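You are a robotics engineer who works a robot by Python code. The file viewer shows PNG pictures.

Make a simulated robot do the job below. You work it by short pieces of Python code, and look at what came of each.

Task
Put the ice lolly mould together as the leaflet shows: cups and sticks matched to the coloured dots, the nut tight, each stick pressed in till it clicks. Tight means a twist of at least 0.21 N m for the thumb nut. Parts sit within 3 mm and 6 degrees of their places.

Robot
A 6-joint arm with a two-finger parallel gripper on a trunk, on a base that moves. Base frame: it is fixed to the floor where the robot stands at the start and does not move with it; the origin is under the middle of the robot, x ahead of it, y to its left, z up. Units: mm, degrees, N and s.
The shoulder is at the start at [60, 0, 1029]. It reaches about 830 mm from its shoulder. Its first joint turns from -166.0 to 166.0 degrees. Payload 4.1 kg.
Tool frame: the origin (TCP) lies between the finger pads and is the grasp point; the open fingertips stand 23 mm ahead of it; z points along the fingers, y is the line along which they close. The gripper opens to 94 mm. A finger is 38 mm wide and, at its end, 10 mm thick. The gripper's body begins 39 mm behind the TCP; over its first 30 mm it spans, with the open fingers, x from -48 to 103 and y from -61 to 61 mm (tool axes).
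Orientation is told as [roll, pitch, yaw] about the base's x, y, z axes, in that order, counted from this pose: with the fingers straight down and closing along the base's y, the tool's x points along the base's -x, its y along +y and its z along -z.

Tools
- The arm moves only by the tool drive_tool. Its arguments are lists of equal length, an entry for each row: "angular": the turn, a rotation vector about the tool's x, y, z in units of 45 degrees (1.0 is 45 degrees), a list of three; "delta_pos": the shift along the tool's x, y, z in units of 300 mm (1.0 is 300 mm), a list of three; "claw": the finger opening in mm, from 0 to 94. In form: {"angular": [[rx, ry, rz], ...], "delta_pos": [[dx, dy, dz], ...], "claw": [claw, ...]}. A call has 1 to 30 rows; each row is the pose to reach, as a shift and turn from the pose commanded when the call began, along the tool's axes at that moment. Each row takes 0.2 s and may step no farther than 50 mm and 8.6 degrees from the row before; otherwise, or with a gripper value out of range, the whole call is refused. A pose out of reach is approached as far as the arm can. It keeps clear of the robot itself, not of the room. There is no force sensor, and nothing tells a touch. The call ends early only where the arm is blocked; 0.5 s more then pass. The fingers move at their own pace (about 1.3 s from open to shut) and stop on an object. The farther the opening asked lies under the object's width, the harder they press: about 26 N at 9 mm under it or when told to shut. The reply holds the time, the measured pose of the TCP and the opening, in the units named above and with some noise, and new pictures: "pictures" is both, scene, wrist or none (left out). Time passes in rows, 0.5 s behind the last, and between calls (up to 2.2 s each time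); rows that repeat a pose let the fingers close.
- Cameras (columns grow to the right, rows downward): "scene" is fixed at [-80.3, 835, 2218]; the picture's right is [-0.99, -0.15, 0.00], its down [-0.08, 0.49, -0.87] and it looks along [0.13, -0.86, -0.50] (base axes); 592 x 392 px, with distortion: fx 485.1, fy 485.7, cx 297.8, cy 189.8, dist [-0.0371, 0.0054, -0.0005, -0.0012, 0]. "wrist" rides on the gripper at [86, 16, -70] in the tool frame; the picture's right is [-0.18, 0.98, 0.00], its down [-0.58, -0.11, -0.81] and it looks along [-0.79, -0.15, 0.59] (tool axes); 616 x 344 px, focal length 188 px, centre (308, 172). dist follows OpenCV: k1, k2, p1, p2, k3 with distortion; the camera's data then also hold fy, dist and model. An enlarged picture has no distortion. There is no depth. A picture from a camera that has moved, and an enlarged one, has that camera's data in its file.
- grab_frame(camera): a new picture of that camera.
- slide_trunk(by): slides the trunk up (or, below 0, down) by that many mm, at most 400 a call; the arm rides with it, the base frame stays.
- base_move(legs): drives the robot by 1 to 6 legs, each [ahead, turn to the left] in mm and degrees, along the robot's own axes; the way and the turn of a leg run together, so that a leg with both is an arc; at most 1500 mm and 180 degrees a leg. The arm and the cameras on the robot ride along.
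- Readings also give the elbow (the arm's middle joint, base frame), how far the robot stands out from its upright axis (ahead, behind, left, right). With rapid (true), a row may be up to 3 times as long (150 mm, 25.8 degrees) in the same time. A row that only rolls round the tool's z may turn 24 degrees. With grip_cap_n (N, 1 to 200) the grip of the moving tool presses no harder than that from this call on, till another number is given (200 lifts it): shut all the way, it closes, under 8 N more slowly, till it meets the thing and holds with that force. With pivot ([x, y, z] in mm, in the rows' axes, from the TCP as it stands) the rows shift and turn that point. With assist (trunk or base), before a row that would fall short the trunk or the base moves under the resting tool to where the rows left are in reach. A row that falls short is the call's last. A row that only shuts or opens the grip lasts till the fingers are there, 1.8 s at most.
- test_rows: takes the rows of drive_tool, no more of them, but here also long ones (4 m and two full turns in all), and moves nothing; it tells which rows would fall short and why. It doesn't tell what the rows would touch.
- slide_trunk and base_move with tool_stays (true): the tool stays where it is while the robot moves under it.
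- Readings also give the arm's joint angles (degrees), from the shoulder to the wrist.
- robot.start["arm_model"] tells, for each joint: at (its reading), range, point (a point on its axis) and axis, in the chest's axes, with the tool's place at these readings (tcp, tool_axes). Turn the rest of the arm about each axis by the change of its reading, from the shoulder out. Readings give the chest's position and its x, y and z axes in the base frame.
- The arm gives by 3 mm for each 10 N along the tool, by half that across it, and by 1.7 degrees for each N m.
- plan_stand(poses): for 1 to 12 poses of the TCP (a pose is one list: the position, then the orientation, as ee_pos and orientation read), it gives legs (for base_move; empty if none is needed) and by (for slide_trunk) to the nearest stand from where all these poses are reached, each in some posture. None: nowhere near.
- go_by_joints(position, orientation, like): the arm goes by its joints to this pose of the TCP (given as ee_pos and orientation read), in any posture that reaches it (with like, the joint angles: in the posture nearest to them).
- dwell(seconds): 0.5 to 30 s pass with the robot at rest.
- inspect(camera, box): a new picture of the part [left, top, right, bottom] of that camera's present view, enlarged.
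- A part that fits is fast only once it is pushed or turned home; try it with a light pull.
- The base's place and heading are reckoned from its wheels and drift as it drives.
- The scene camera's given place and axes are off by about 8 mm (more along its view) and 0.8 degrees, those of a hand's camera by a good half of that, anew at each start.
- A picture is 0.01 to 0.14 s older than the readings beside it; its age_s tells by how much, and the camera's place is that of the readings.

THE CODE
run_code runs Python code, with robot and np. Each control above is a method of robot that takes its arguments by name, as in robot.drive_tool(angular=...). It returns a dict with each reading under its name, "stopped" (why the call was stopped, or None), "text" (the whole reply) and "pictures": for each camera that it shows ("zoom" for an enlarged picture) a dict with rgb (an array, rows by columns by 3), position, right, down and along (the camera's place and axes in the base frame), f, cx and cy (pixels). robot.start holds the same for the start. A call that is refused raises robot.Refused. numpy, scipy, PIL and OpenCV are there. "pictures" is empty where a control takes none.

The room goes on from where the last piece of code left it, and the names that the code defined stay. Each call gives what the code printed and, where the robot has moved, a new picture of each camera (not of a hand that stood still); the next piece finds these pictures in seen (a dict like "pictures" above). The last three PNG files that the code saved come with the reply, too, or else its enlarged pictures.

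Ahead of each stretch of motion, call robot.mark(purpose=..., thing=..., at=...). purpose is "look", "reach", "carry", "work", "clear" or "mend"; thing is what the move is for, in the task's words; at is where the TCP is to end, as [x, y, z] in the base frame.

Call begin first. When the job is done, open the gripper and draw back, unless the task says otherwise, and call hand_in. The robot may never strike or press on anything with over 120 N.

Request:
begin()

```text
The code runs in /workdir/runs/start0.
time: 0.0
ee_pos: [361.5, 217.8, 1166.9]
orientation: [-0.1, 0.0, 0.0]
finger_gap: 93.9
joint angles: [-35.7, -0.6, 0.0, 96.3, 0.0, 84.2, 35.7]
elbow: [87.8, 17.8, 1340.9]
trunk travel left (down, up): [-459.0, 131.0]
robot x, y, heading: [4.6, -3.5, 0.2]
stands out: [414.0, 255.0, 278.0, 268.0]
chest position: [-0.8, -0.9, 1029.6]
chest axes: [[1.0, 0.0, 0.0], [0.0, 1.0, -0.0001], [0.0, 0.0001, 1.0]]
at 0 s; pictures: scene, wrist
```

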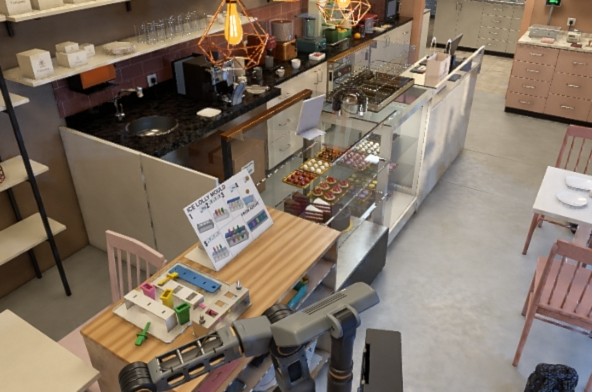

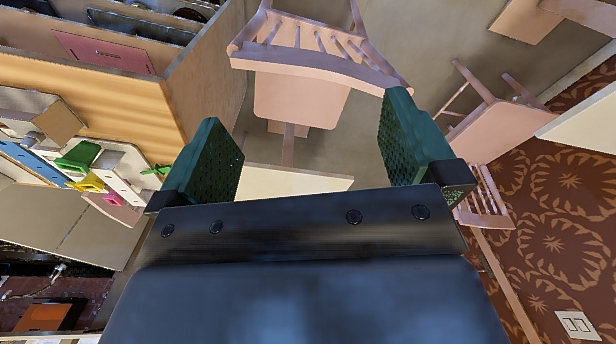

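```python
import json
print({k:v for k,v in robot.start.items() if k not in('pictures',)})
for k,p in robot.start['pictures'].items():
    print(k,{a:b for a,b in p.items() if a!='rgb'})
r1=robot.inspect(camera='scene',box=[175,165,285,275])
r2=robot.inspect(camera='scene',box=[105,255,260,355])
for r in (r1,r2):
    print(r['text'])
    for k,p in r['pictures'].items():
        print(k,p['rgb'].shape,{a:b for a,b in p.items() if a!='rgb'})
```

```text
{'stopped': None, 'text': 'time: 0.0\nee_pos: [361.5, 217.8, 1166.9]\norientation: [-0.1, 0.0, 0.0]\nfinger_gap: 93.9\njoint angles: [-35.7, -0.6, 0.0, 96.3, 0.0, 84.2, 35.7]\nelbow: [87.8, 17.8, 1340.9]\ntrunk travel left (down, up): [-459.0, 131.0]\nrobot x, y, heading: [4.6, -3.5, 0.2]\nstands out: [414.0, 255.0, 278.0, 268.0]\nchest position: [-0.8, -0.9, 1029.6]\nchest axes: [[1.0, 0.0, 0.0], [0.0, 1.0, -0.0001], [0.0, 0.0001, 1.0]]', 'time': 0.0, 'ee_pos': [361.5, 217.8, 1166.9], 'orientation': [-0.1, 0.0, 0.0], 'finger_gap': 93.9, 'joint angles': [-35.7, -0.6, 0.0, 96.3, 0.0, 84.2, 35.7], 'elbow': [87.8, 17.8, 1340.9], 'trunk travel left (down, up)': [-459.0, 131.0], 'robot x, y, heading': [4.6, -3.5, 0.2], 'stands out': [414.0, 255.0, 278.0, 268.0], 'chest position': [-0.8, -0.9, 1029.6], 'chest axes': [[1.0, 0.0, 0.0], [0.0, 1.0, -0.0001], [0.0, 0.0001, 1.0]], 'arm_model': {'at': [-35.75, -0.55, 0.0, 96.31, 0.0, 84.24, 35.75], 'range': [[-164.0, 164.0], [-84.0, 118.0], [0.0, 0.0], [2.0, 147.0], [-164.0, 164.0], [-115.0, 115.0], [-172.0, 172.0]], 'point': [[60.0, -0.1, -160.8], [60.0, -0.1, 0.1], [59.3, -0.6, 93.7], [87.0, 19.3, 312.6], [177.0, 84.1, 337.8], [361.9, 217.2, 314.8], [361.9, 217.2, 244.8]], 'axis': [[0.0, 0.0001, -1.0], [-0.5842, 0.8116, 0.0001], [0.0, 0.0, 0.0], [-0.5842, 0.8116, 0.0001], [0.8075, 0.5813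, -0.1003], [-0.5842, 0.8116, 0.0], [0.0, 0.0001, -1.0]], 'slides': [False, False, False, False, False, False, False], 'tcp': [361.9, 217.2, 137.8], 'tool_axes': [[-1.0, 0.0, 0.0], [0.0, 1.0, 0.0001], [0.0, 0.0001, -1.0]]}}
scene {'position': array([ -80.3,  835. , 2218. ]), 'right': array([-0.988 , -0.1544,  0.    ]), 'down': array([-0.0772,  0.4942, -0.8659]), 'along': array([ 0.1337, -0.8555, -0.5002]), 'f': 485.1, 'cx': 297.8, 'cy': 189.8, 'fy': 485.7, 'dist': array([-0.0371,  0.0054, -0.0005, -0.0012,  0.    ]), 'model': 'radial', 'age_s': 0.024}
wrist {'position': array([ 276. ,  233. , 1236.3]), 'right': array([ 1.854e-01,  9.826e-01, -6.000e-04]), 'down': array([ 0.5813, -0.1092,  0.8063]), 'along': array([ 0.7923, -0.1499, -0.5915]), 'f': 188.3, 'cx': 308.0, 'cy': 172.0, 'age_s': 0.023}
3.56 times; it has an f, cx and cy of its own
zoom (393, 592, 3) {'position': array([ -80.3,  835. , 2218. ]), 'right': array([-0.988 , -0.1544,  0.    ]), 'down': array([-0.0772,  0.4942, -0.8659]), 'along': array([ 0.1337, -0.8555, -0.5002]), 'f': 1728.9, 'cx': 538.2, 'cy': 88.3, 'age_s': 0.024}
3.78 times; it has an f, cx and cy of its own
zoom (393, 592, 3) {'position': array([ -80.3,  835. , 2218. ]), 'right': array([-0.988 , -0.1544,  0.    ]), 'down': array([-0.0772,  0.4942, -0.8659]), 'along': array([ 0.1337, -0.8555, -0.5002]), 'f': 1833.4, 'cx': 734.8, 'cy': -241.7, 'age_s': 0.024}
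at 0 s; pictures: 002_zoom.png, 003_zoom.png
```

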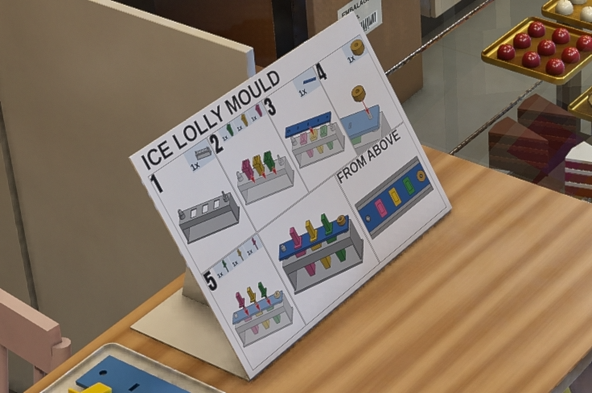

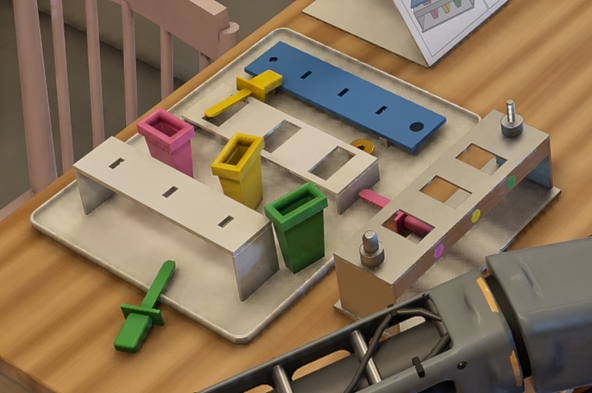

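```python
from PIL import Image
import cv2
Z={}
def zoom(cam,box,name,up=2):
    r=robot.inspect(camera=cam,box=box)
    p=r['pictures']['zoom']
    Z[name]=p
    im=Image.fromarray(p['rgb'])
    im=im.resize((int(im.width*up),int(im.height*up)),Image.LANCZOS)
    im.save(name+'.png')
    print(name,r['text'],p['rgb'].shape,p['f'],p['cx'],p['cy'])
    return p
zoom('scene',[180,165,279,230],'leaf1')
zoom('scene',[180,208,279,273],'leaf2')
zoom('scene',[160,268,259,333],'parts1')
```

```text
leaf1 5.97 times; it has an f, cx and cy of its own (393, 592, 3) 2895.4 704.2 150.0
leaf2 5.96 times; it has an f, cx and cy of its own (393, 592, 3) 2892.9 704.1 -106.8
parts1 5.94 times; it has an f, cx and cy of its own (393, 592, 3) 2880.4 822.4 -463.4
at 0 s; pictures: leaf1.png, leaf2.png, parts1.png
```

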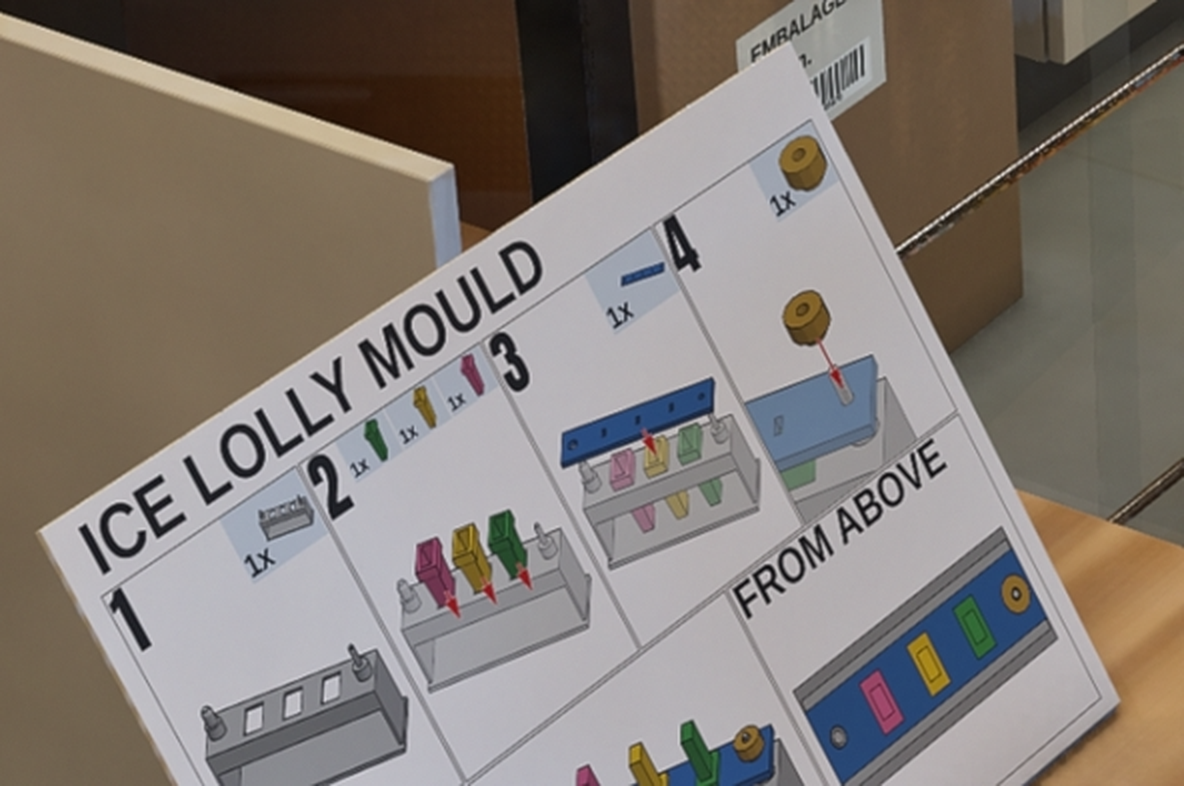

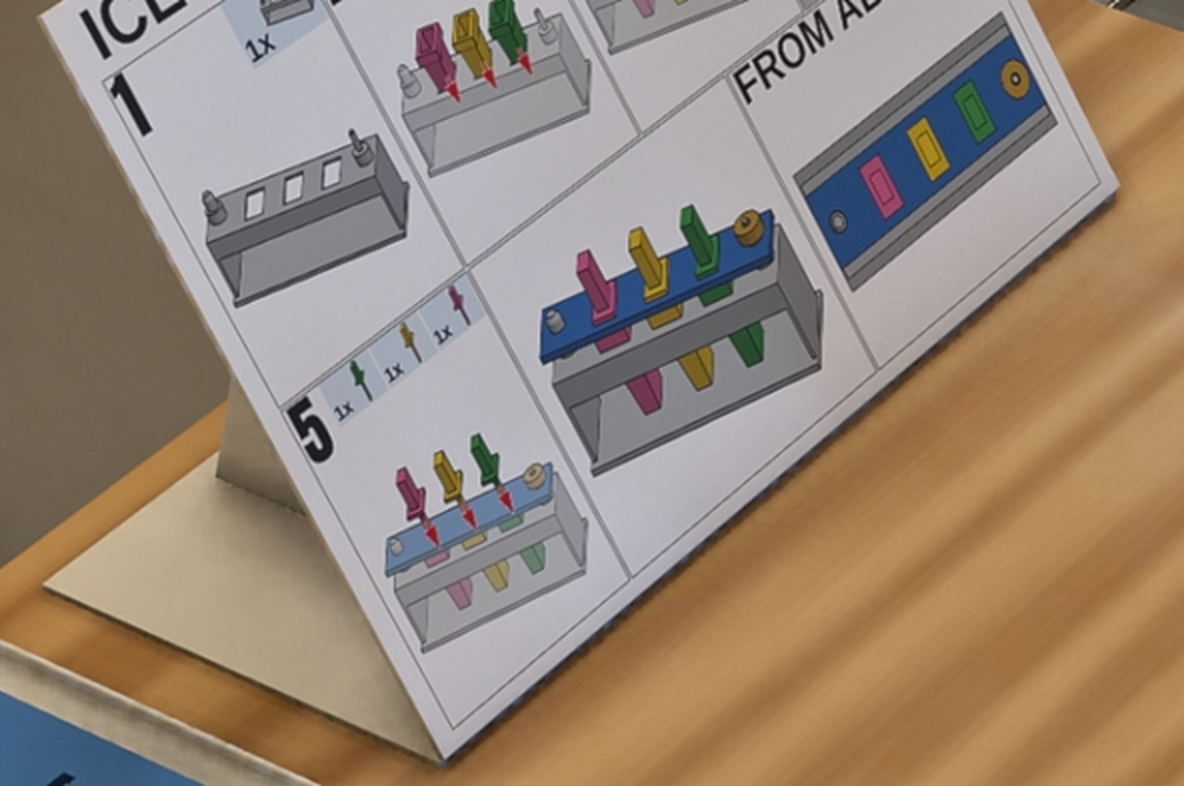

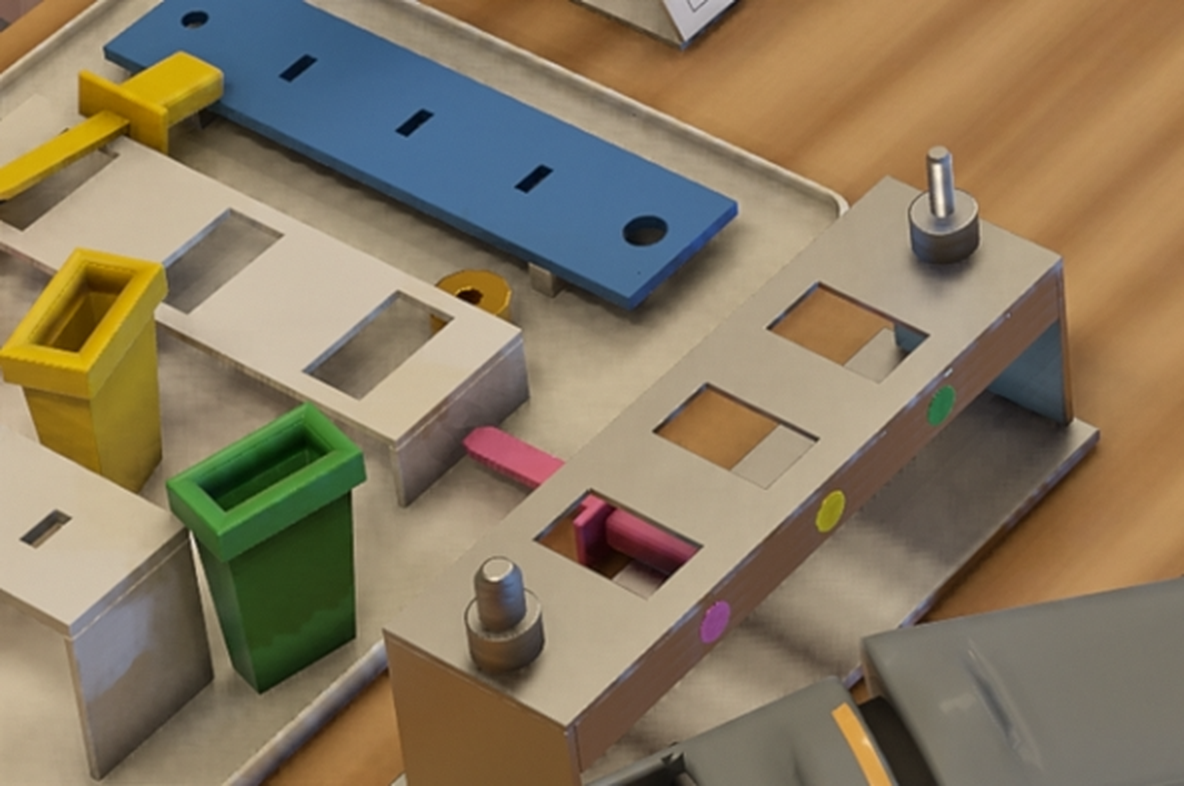

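```python
zoom('scene',[108,290,207,355],'parts2')
zoom('scene',[125,255,224,320],'parts3')
zoom('wrist',[0,80,200,230],'w1')
```

```text
parts2 5.90 times; it has an f, cx and cy of its own (393, 592, 3) 2860.8 1128.4 -591.0
parts3 5.92 times; it has an f, cx and cy of its own (393, 592, 3) 2873.1 1029.5 -385.0
w1 2.29 times; it has an f, cx and cy of its own (344, 616, 3) 431.9 706.3 211.0
at 0 s; pictures: parts2.png, parts3.png, w1.png
```

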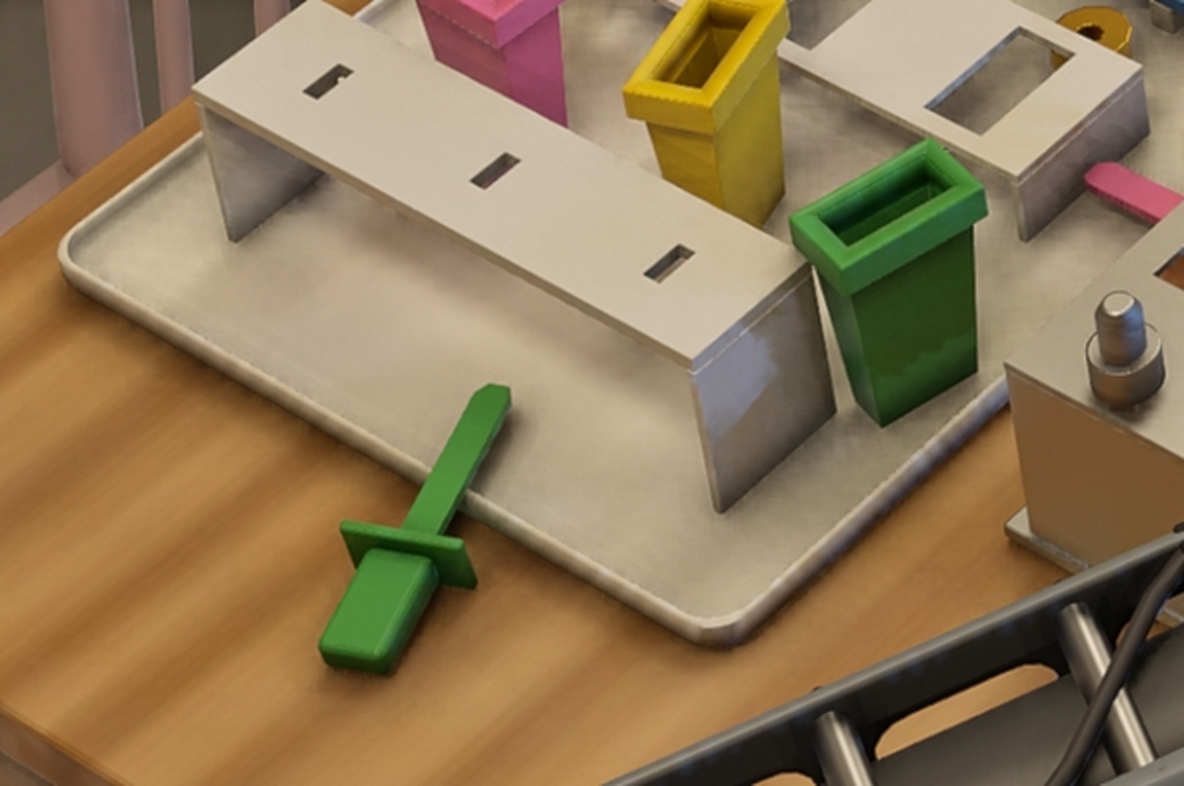

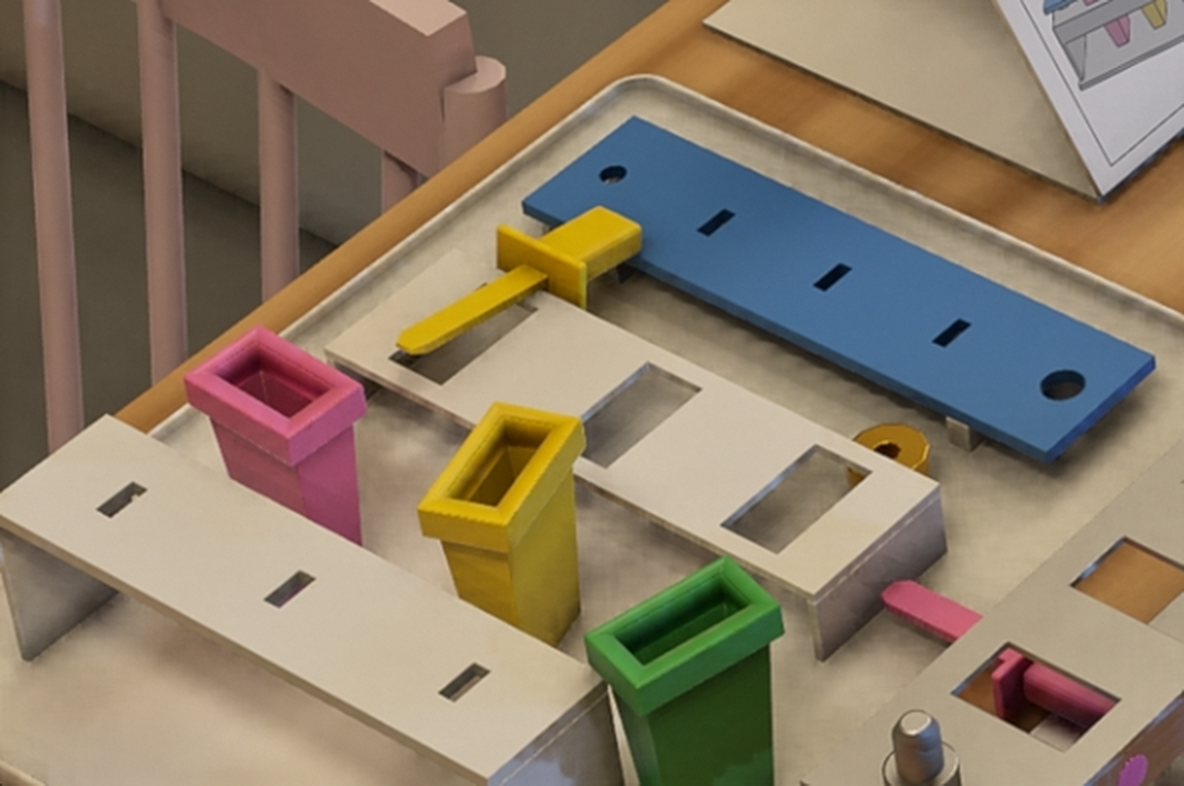

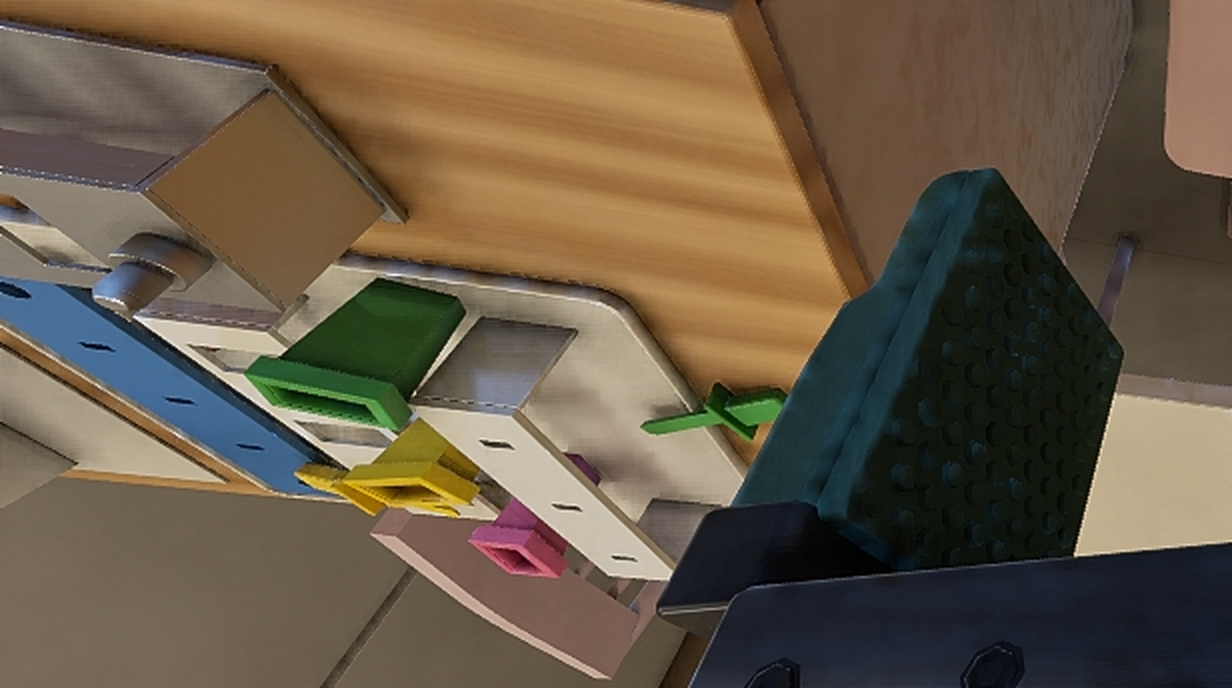

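```python
from scipy.spatial.transform import Rotation as Rot
np.set_printoptions(precision=1,suppress=True,linewidth=160)
def ray(p,u,v,up=2):
    u=u/up;v=v/up
    x=(u-p['cx'])/p['f'];y=(v-p['cy'])/p.get('fy',p['f'])
    d=np.array(p['along'])+x*np.array(p['right'])+y*np.array(p['down'])
    return np.array(p['position'],float),d/np.linalg.norm(d)
def tri(rays):
    A=np.zeros((3,3));b=np.zeros(3)
    for o,d in rays:
        M=np.eye(3)-np.outer(d,d);A+=M;b+=M@o
    X=np.linalg.solve(A,b)
    res=[np.linalg.norm(np.cross(X-o,d)) for o,d in rays]
    return X,np.array(res)
def onz(p,u,v,z,up=2):
    o,d=ray(p,u,v,up);return o+d*(z-o[2])/d[2]
def proj(p,X,up=2):
    X=np.atleast_2d(X)-np.array(p['position'])
    z=X@np.array(p['along'])
    return np.stack([(X@np.array(p['right'])/z*p['f']+p['cx'])*up,(X@np.array(p['down'])/z*p.get('fy',p['f'])+p['cy'])*up],1)
pairs=[('holder top near','parts2',(692,365),(520,408)),('holder top far','parts2',(812,265),(412,400)),
('holder bot near','parts2',(720,513),(578,330)),('holder bot far','parts2',(835,412),(475,318)),
('gtip','parts2',(495,388),(642,428)),('s1','parts2',(668,263),(496,443)),('s2','parts2',(495,170),(567,507)),('s3','parts2',(328,81),(623,558)),
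('l1','parts3',(951,333),(96,346)),('l2','parts3',(832,277),(180,401)),('l3','parts3',(715,222),(249,447)),
('peg','parts2',(1120,305),(110,297)),('frame c1','parts1',(385,630),(283,310)),('frame c2','parts1',(568,725),(140,187)),('base c','parts2',(1005,528),(405,217))]
for n,a,pa,pb in pairs:
    X,res=tri([ray(Z[a],*pa),ray(Z['w1'],*pb)])
    print(n,X,res)
```

```text
holder top near [ 586.9 -363.2  925.9] [7.1 7.1]
holder top far [ 561.  -400.   935.1] [7.3 7.3]
holder bot near [ 584.6 -359.8  866.4] [7.3 7.3]
holder bot far [ 557.6 -395.2  877.1] [8.9 8.9]
gtip [ 668.6 -389.6  879. ] [8.7 8.7]
s1 [ 605.4 -395.1  935.2] [8.1 8.1]
s2 [ 678.2 -428.5  933.3] [7.4 7.4]
s3 [ 750.4 -461.2  931.8] [7.4 7.4]
l1 [ 522.5 -612.7  896.8] [9.8 9.8]
l2 [ 574.6 -638.2  894.5] [9.6 9.6]
l3 [ 626.  -663.   892.8] [10.1 10.1]
peg [ 438.6 -349.5  983.2] [8.2 8.2]
frame c1 [ 479.4 -352.7  950.7] [7.6 7.6]
frame c2 [ 411.4 -320.6  952.9] [8.4 8.4]
base c [ 489.  -358.3  873.6] [9. 9.]
at 0 s; pictures: none, as the robot has not moved
```

```python
sc=robot.start['pictures']['scene']
def proj_scene(X,p=sc):
    X=np.atleast_2d(X)-p['position']
    z=X@p['along'];x=X@p['right']/z;y=X@p['down']/z
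    k1,k2,p1,p2,k3=p['dist'];r2=x*x+y*y
    rad=1+k1*r2+k2*r2*r2
    xd=x*rad+2*p1*x*y+p2*(r2+2*x*x);yd=y*rad+p1*(r2+2*y*y)+2*p2*x*y
    return np.stack([xd*p['f']+p['cx'],yd*p['fy']+p['cy']],1)
pz=zoom('scene',[60,170,380,392],'desk')
def ortho(p,z,x0,x1,y0,y1,s=1.0,name=None,grid=100):
    # image: up=+x, left=+y
    xs=np.arange(x1,x0,-1/s);ys=np.arange(y1,y0,-1/s)
    XX,YY=np.meshgrid(xs,ys,indexing='ij')
    P=np.stack([XX.ravel(),YY.ravel(),np.full(XX.size,z)],1)
    uv=proj(p,P,1)-0.5
    im=cv2.remap(p['rgb'],uv[:,0].reshape(XX.shape).astype(np.float32),uv[:,1].reshape(XX.shape).astype(np.float32),cv2.INTER_CUBIC)
    im=np.ascontiguousarray(im)
    if grid:
      for x in range(int(np.ceil(x0/grid))*grid,int(x1)+1,grid):
        r=int((x1-x)*s);cv2.line(im,(0,r),(im.shape[1],r),(0,255,255),1);cv2.putText(im,f'x{x}',(2,r-2),0,0.4,(255,255,0),1)
      for y in range(int(np.ceil(y0/grid))*grid,int(y1)+1,grid):
        c=int((y1-y)*s);cv2.line(im,(c,0),(c,im.shape[0]),(0,255,255),1);cv2.putText(im,f'y{y}',(c+2,12),0,0.4,(255,255,0),1)
    if name: Image.fromarray(im).save(name+'.png')
    return im
ortho(pz,868,-300,1000,-1400,300,0.7,'top');
```

```text
desk 1.75 times; it has an f, cx and cy of its own (393, 592, 3) 847.1 433.8 34.6
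at 0 s; pictures: desk.png, top.png
```

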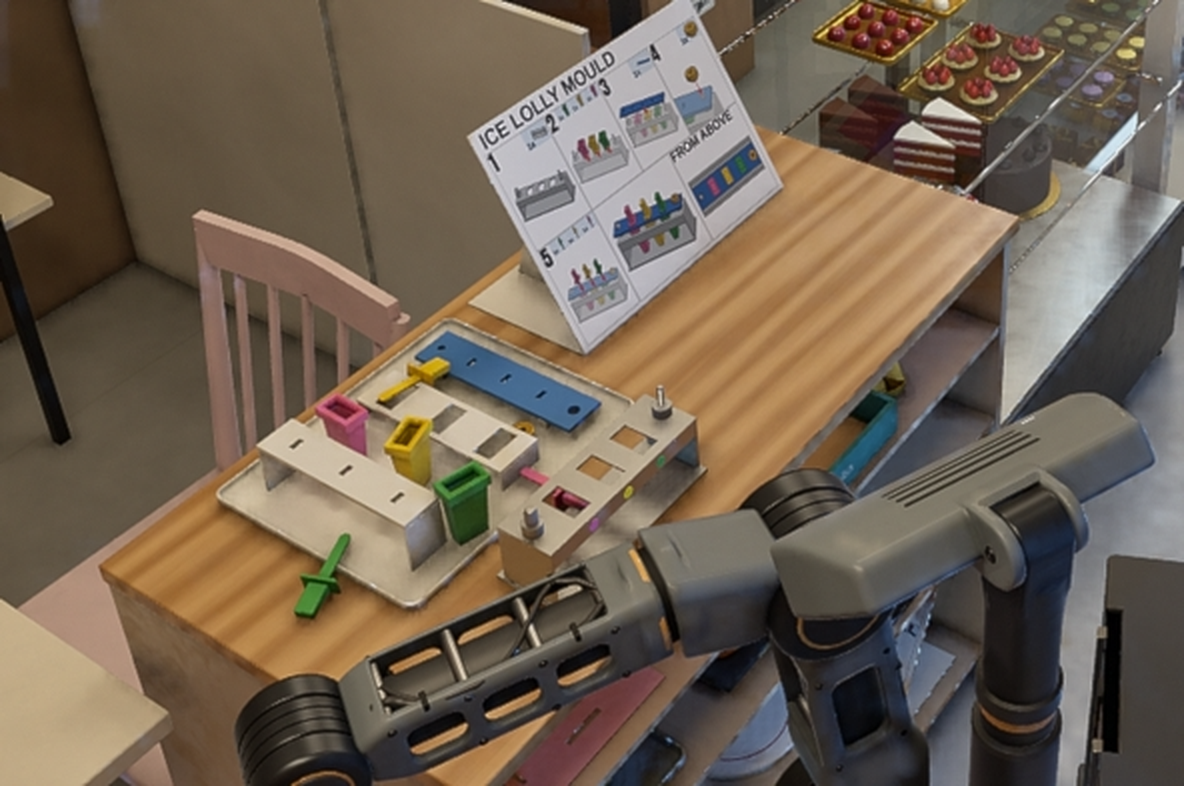

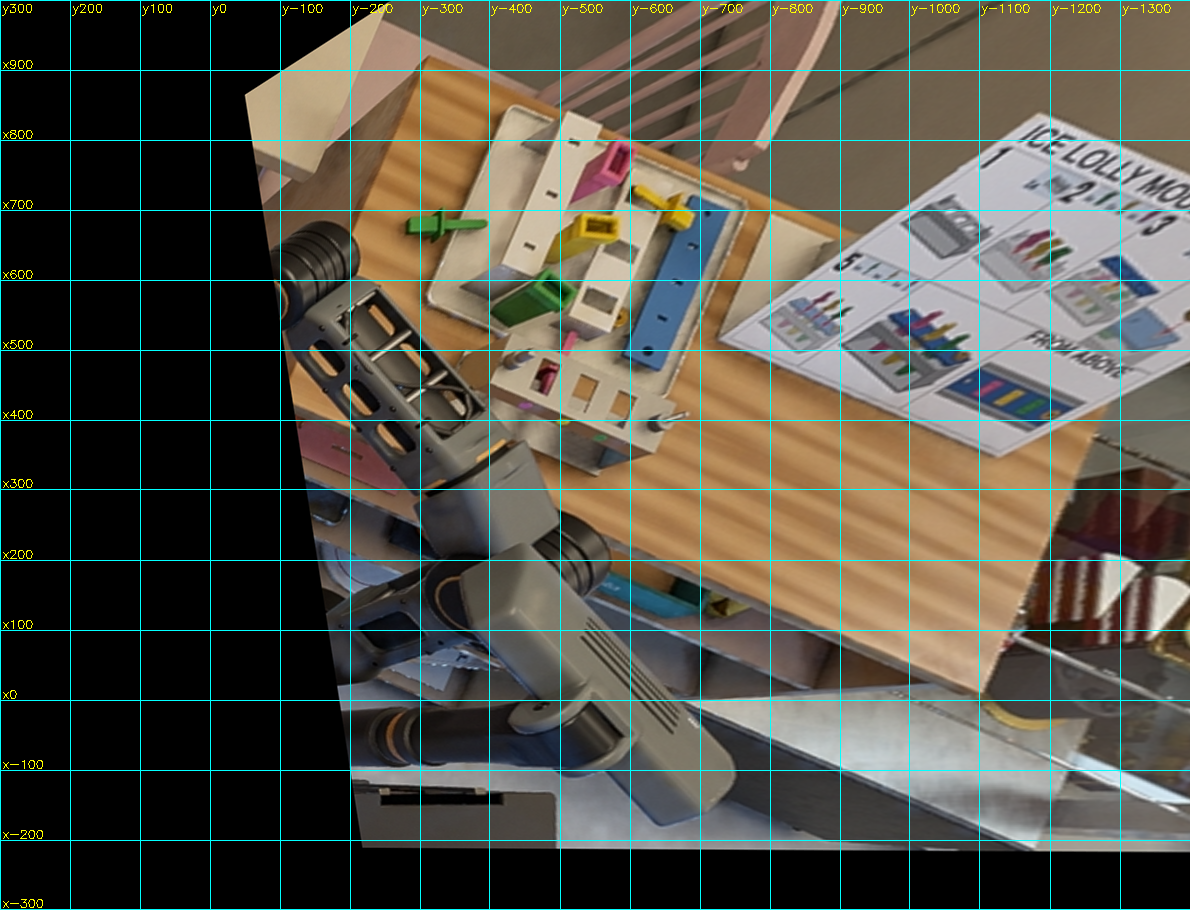

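```python
am=robot.start['arm_model']
JI=[0,1,3,4,5,6]
q0=np.array(am['at'])[JI]; PT=np.array(am['point'])[JI]; AX=np.array(am['axis'])[JI]; AX/=np.linalg.norm(AX,axis=1)[:,None]
RNG=np.array(am['range'])[JI]
T0=np.eye(4);T0[:3,:3]=np.array(am['tool_axes']).T;T0[:3,3]=am['tcp']
def fk(q,pts=False):
    T=np.eye(4);P=[]
    for i in range(6):
        P.append(T[:3,:3]@PT[i]+T[:3,3])
        R=Rot.from_rotvec(AX[i]*np.radians(q[i]-q0[i])).as_matrix()
        M=np.eye(4);M[:3,:3]=R;M[:3,3]=PT[i]-R@PT[i]
        T=T@M
    return (T@T0,np.array(P)) if pts else T@T0
print(fk([0,0,0,0,0,0],True))
for q3 in (2,10,20,30):
    T,P=fk([0,0,q3,0,0,0],True);print(q3,np.linalg.norm(P[4]-P[1]))
for z in (862,868,874):
    E=[onz(Z['desk'],u,v,z) for u,v in [(1018,222),(800,458),(556,708),(100,568),(420,775)]]
    print(z,np.array(E))
X,res=tri([ray(Z['desk'],100,568),ray(Z['w1'],858,310)]);print(X,res)
print(onz(Z['w1'],735,12,868),onz(Z['w1'],845,300,868),onz(Z['w1'],670,0,868))
```

```text
(array([[  1. ,   0. ,   0. ,  60.1],
       [ -0. ,   1. ,  -0. ,  -0.2],
       [ -0. ,   0. ,   1. , 826.1],
       [  0. ,   0. ,   0. ,   1. ]]), array([[  60. ,   -0.1, -160.8],
       [  60. ,   -0.1,    0.1],
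       [  96.3,   -0.1,  312.3],
       [  60.1,   -0.1,  420.1],
       [  60.1,   -0.2,  649.1],
       [  60.1,   -0.2,  719.1]]))
2 650.1255526840453
10 652.806995022359
20 651.6925827699137
30 645.6254297366579
862 [[   11.2 -1098.6   862. ]
 [  221.2  -592.8   862. ]
 [  389.3  -216.    862. ]
 [  922.8  -314.3   862. ]
 [  490.8  -123.9   862. ]]
868 [[   10.8 -1090.1   868. ]
 [  219.9  -586.5   868. ]
 [  387.2  -211.4   868. ]
 [  918.4  -309.2   868. ]
 [  488.2  -119.7   868. ]]
874 [[   10.4 -1081.5   874. ]
 [  218.5  -580.2   874. ]
 [  385.2  -206.7   874. ]
 [  913.9  -304.2   874. ]
 [  485.7  -115.4   874. ]]
[1271.1 -871.5  225.6] [113.1 113.1]
[416.3 -95.6 868. ] [ 583.4 -174.6  868. ] [ 406.5 -119.   868. ]
at 0 s; pictures: none, as the robot has not moved
```

```python
YAW=np.radians(-23.2)
EA=np.array([np.cos(YAW),np.sin(YAW),0]);EB=np.array([-np.sin(YAW),np.cos(YAW),0]);EZ=np.array([0,0,1.])
def ab(X): X=np.asarray(X,float); return np.stack([X@EA,X@EB,X[...,2]],-1)
def xyz(a,b,z): return a*EA+b*EB+z*EZ
for n,a,pa,pb in [('pink cup','parts3',(275,378),(520,552)),('yellow cup','parts3',(503,462),(400,492)),('green cup','parts3',(684,620),(328,392)),('y handle','parts3',(600,228),(315,475))]:
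    X,res=tri([ray(Z[a],*pa),ray(Z['w1'],*pb)]);print(n,X,ab(X),res)
robot.mark(purpose='reach',thing='cups on the tray',at=[480,-300,1100])
r=robot.base_move(legs=[[0,-80]],tool_stays=True)
print(r['text'])
```

```text
pink cup [ 721.9 -517.6  936.8] [ 867.4 -191.3  936.8] [7.6 7.6]
yellow cup [ 620.7 -472.9  952.9] [ 756.8 -190.1  952.9] [8.8 8.8]
green cup [ 541.4 -421.4  943.4] [ 663.7 -174.   943.4] [9.2 9.2]
y handle [ 661.5 -650.9  896.2] [ 864.4 -337.7  896.2] [12. 12.]
time: 9.1
ee_pos: [361.5, 218.0, 1166.6]
orientation: [0.0, 0.0, -0.4]
finger_gap: 93.9
joint angles: [-99.3, 9.8, 0.0, 84.2, -0.1, 86.0, 39.5]
elbow: [100.1, 4.5, 1329.6]
trunk travel left (down, up): [-459.0, 131.0]
robot x, y, heading: [-2.0, -1.2, -60.5]
stands out: [255.0, 255.0, 472.0, 268.0]
chest position: [-0.7, -0.7, 1029.6]
chest axes: [[0.4974, -0.8675, 0.0001], [0.8675, 0.4974, -0.0002], [0.0001, 0.0002, 1.0]]
cut short: leg 1
at 9 s; pictures: scene, wrist
```

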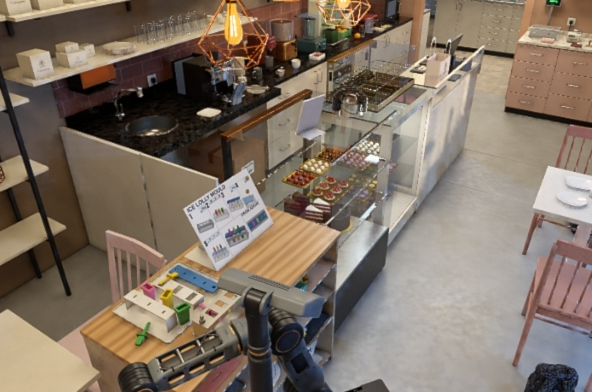

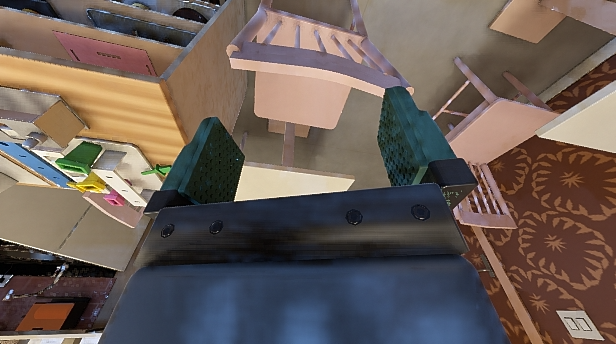

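```python
W={}  # wrist views: name -> dict(pose, picture)
LOG=[]
def Rori(o):
    return Rot.from_euler('xyz',o,degrees=True).as_matrix()@np.diag([-1.,1,-1])
def note(r):
    global last
    last=r;LOG.append({k:v for k,v in r.items() if k not in('pictures','text')})
    print('t',r['time'],'pos',r['ee_pos'],'ab',ab(r['ee_pos']),'ori',r['orientation'],'gap',r['finger_gap'],'q',r['joint angles'],'stopped',r['stopped'])
    extra=[l for l in r['text'].split('\n') if not l.startswith(('time','ee_pos','orientation','finger_gap','joint angles','elbow','trunk travel','robot x','stands out','chest'))]
    if extra: print(extra)
    return r
last=r
g=robot.grab_frame(camera='wrist');print(g.keys(),g['text'])
r=note(robot.base_move(legs=[[0,-46],[232,0]]))
print(r['text'])
```

```text
dict_keys(['stopped', 'text', 'taken', 'pictures']) taken
t 13.2 pos [345.8, -331.8, 1166.9] ab [ 448.5 -168.7 1166.9] ori [0.0, -0.2, -46.2] gap 93.9 q [-99.3, 9.8, 0.0, 84.1, -0.1, 86.0, 39.5] stopped None
time: 13.2
ee_pos: [345.8, -331.8, 1166.9]
orientation: [0.0, -0.2, -46.2]
finger_gap: 93.9
joint angles: [-99.3, 9.8, 0.0, 84.1, -0.1, 86.0, 39.5]
elbow: [8.4, -291.9, 1329.9]
trunk travel left (down, up): [-459.0, 131.0]
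robot x, y, heading: [-62.5, -226.1, -106.0]
stands out: [259.0, 263.0, 472.0, 268.0]
chest position: [-62.7, -225.1, 1029.1]
chest axes: [[-0.2734, -0.9619, -0.0002], [0.9619, -0.2734, -0.0001], [0.0001, -0.0003, 1.0]]
at 13 s; pictures: scene, wrist
```

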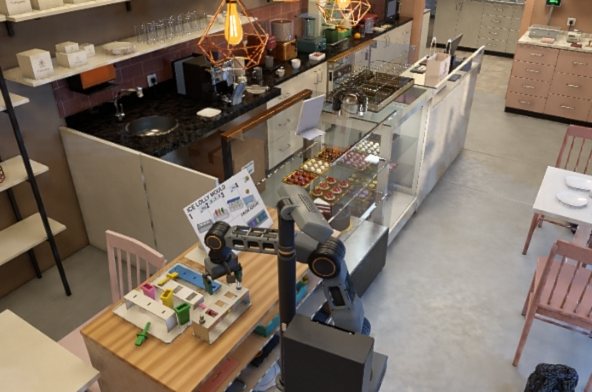

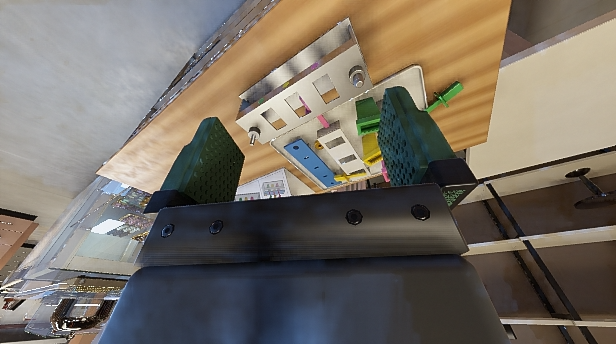

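```python
def wz(box,name,up=2):
    p=zoom('wrist',box,name,up);p['ee']=(list(last['ee_pos']),list(last['orientation']));return p
wz([100,0,420,180],'v2a')
wz([230,10,390,150],'v2b')
zoom('scene',[170,240,269,355],'s2')
print({k:v for k,v in Z['v2a'].items() if k!='rgb'})
```

```text
v2a 1.91 times; it has an f, cx and cy of its own (344, 616, 3) 360.0 399.7 328.7
v2b 2.46 times; it has an f, cx and cy of its own (344, 616, 3) 462.8 303.1 398.1
s2 3.39 times; it has an f, cx and cy of its own (393, 592, 3) 1642.3 562.2 -170.1
{'position': array([ 296.3, -257.5, 1237.6]), 'right': array([ 0.8,  0.5, -0. ]), 'down': array([ 0.3, -0.5,  0.8]), 'along': array([ 0.4, -0.7, -0.6]), 'f': 360.0, 'cx': 399.7, 'cy': 328.7, 'age_s': 0.024, 'ee': ([345.8, -331.8, 1166.9], [0.0, -0.2, -46.2])}
at 13 s; pictures: v2a.png, v2b.png, s2.png
```

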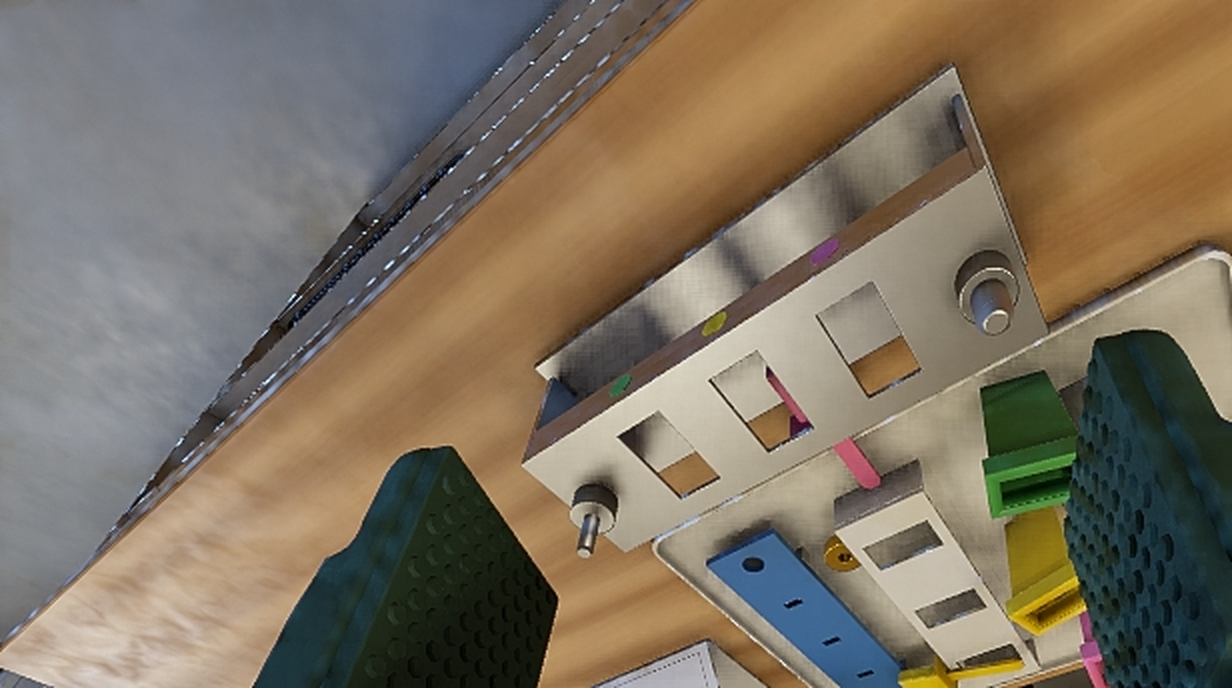

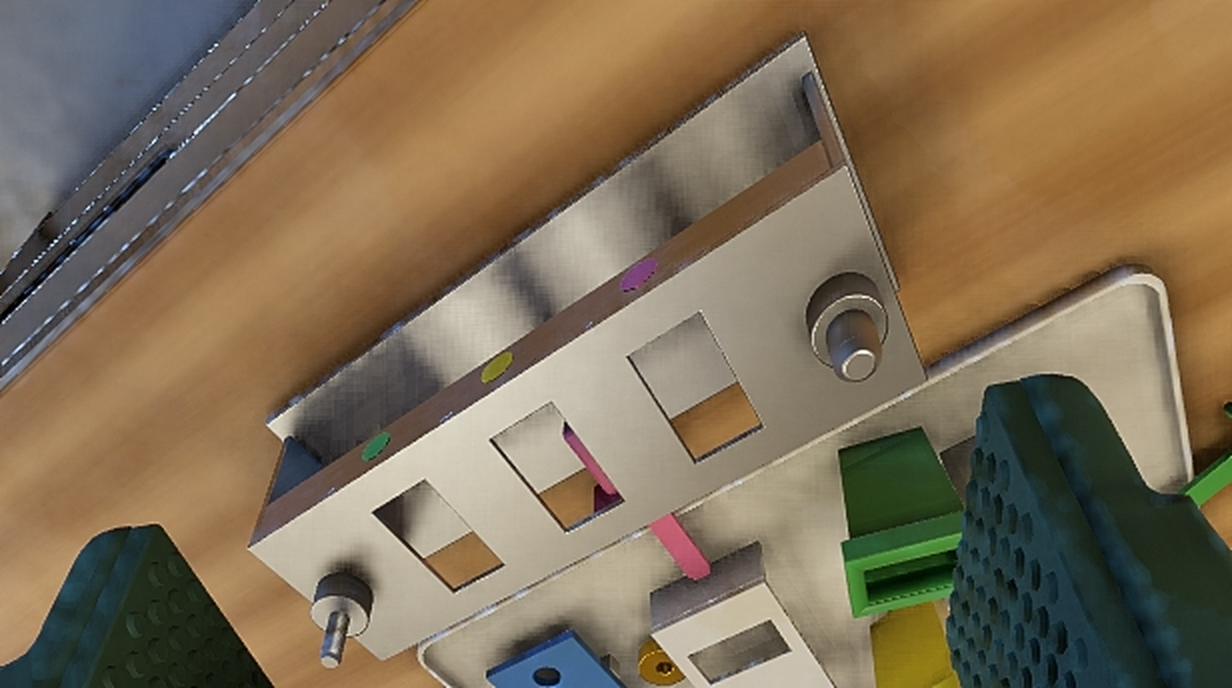

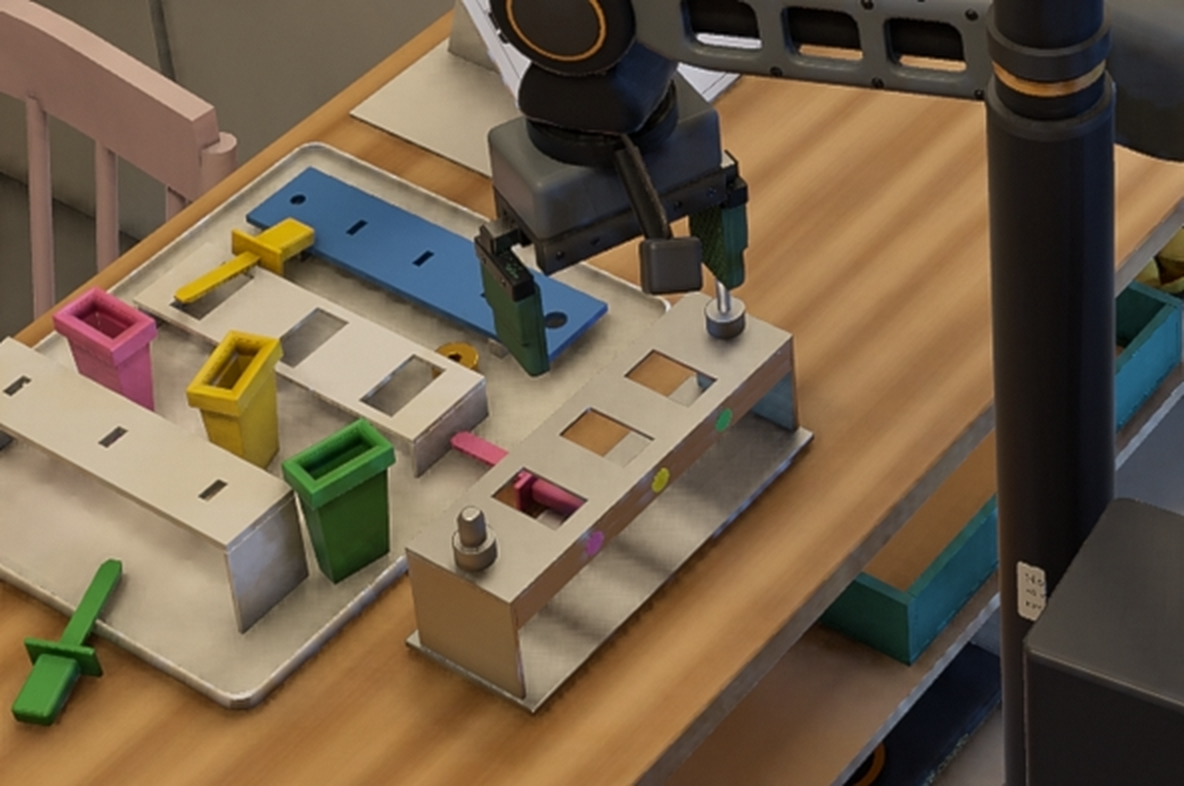

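```python
wz([330,40,500,160],'v2c')
wz([270,110,380,200],'v2d')
zoom('scene',[250,300,400,392],'s2base')
pts={'base fl':[('s2',535,712),('v2a',953,65)],'base fr':[('s2',813,437),('v2a',536,367)],'top fl':[('s2',512,602),('v2a',985,166)],
'top fr':[('s2',793,338),('v2a',523,462)],'top bl':[('s2',407,550),('v2a',1048,333)],'peg':[('s2',472,514),('v2a',996,322)],'stud':[('parts1',938,153),('v2a',585,552)],
'lidhole':[('parts3',1062,384),('v2a',754,565)],'nut':[('parts3',888,449),('v2a',845,557)],'ptip':[('parts3',885,592),('v2a',874,486)]}
for n,obs in pts.items():
    X,res=tri([ray(Z[a],u,v) for a,u,v in obs]);print(n,ab(X),res)
for z in (855,865,875):
    print(z,ab(np.array([onz(Z['v2a'],u,v,z) for u,v in [(697,0),(400,270),(100,555)]])))
print(ab([-62.7,-225.1,0]))
```

```text
v2c 2.87 times; it has an f, cx and cy of its own (344, 616, 3) 539.9 1.3 378.4
v2d 3.82 times; it has an f, cx and cy of its own (344, 616, 3) 719.9 243.0 237.0
s2base 3.91 times; it has an f, cx and cy of its own (393, 592, 3) 1898.6 188.0 -418.6
base fl [ 482.5 -116.8  901.9] [6.4 6.4]
base fr [ 461.8 -320.3  941. ] [0.2 0.2]
top fl [ 491.9 -119.4  971.5] [6.6 6.6]
top fr [ 462.7 -306.9 1018.7] [2.9 2.9]
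top bl [ 568.  -122.2  961.3] [7.3 7.3]
peg [ 530.  -135.2  996.5] [7.2 7.2]
stud [ 458.5 -248.2 1104.1] [4.8 4.8]
lidhole [ 667.3 -347.2  898.8] [10.2 10.2]
nut [ 702.9 -296.6  890.2] [10.2 10.2]
ptip [ 654.8 -245.1  894. ] [9.7 9.7]
855 [[ 415.2 -196.9  855. ]
 [ 411.6 -393.7  855. ]
 [ 409.9 -776.4  855. ]]
865 [[ 414.1 -194.9  865. ]
 [ 410.6 -386.6  865. ]
 [ 409.  -759.3  865. ]]
875 [[ 413.  -192.9  875. ]
 [ 409.6 -379.4  875. ]
 [ 408.  -742.1  875. ]]
[  31.  -231.6    0. ]
at 13 s; pictures: v2c.png, v2d.png, s2base.png
```

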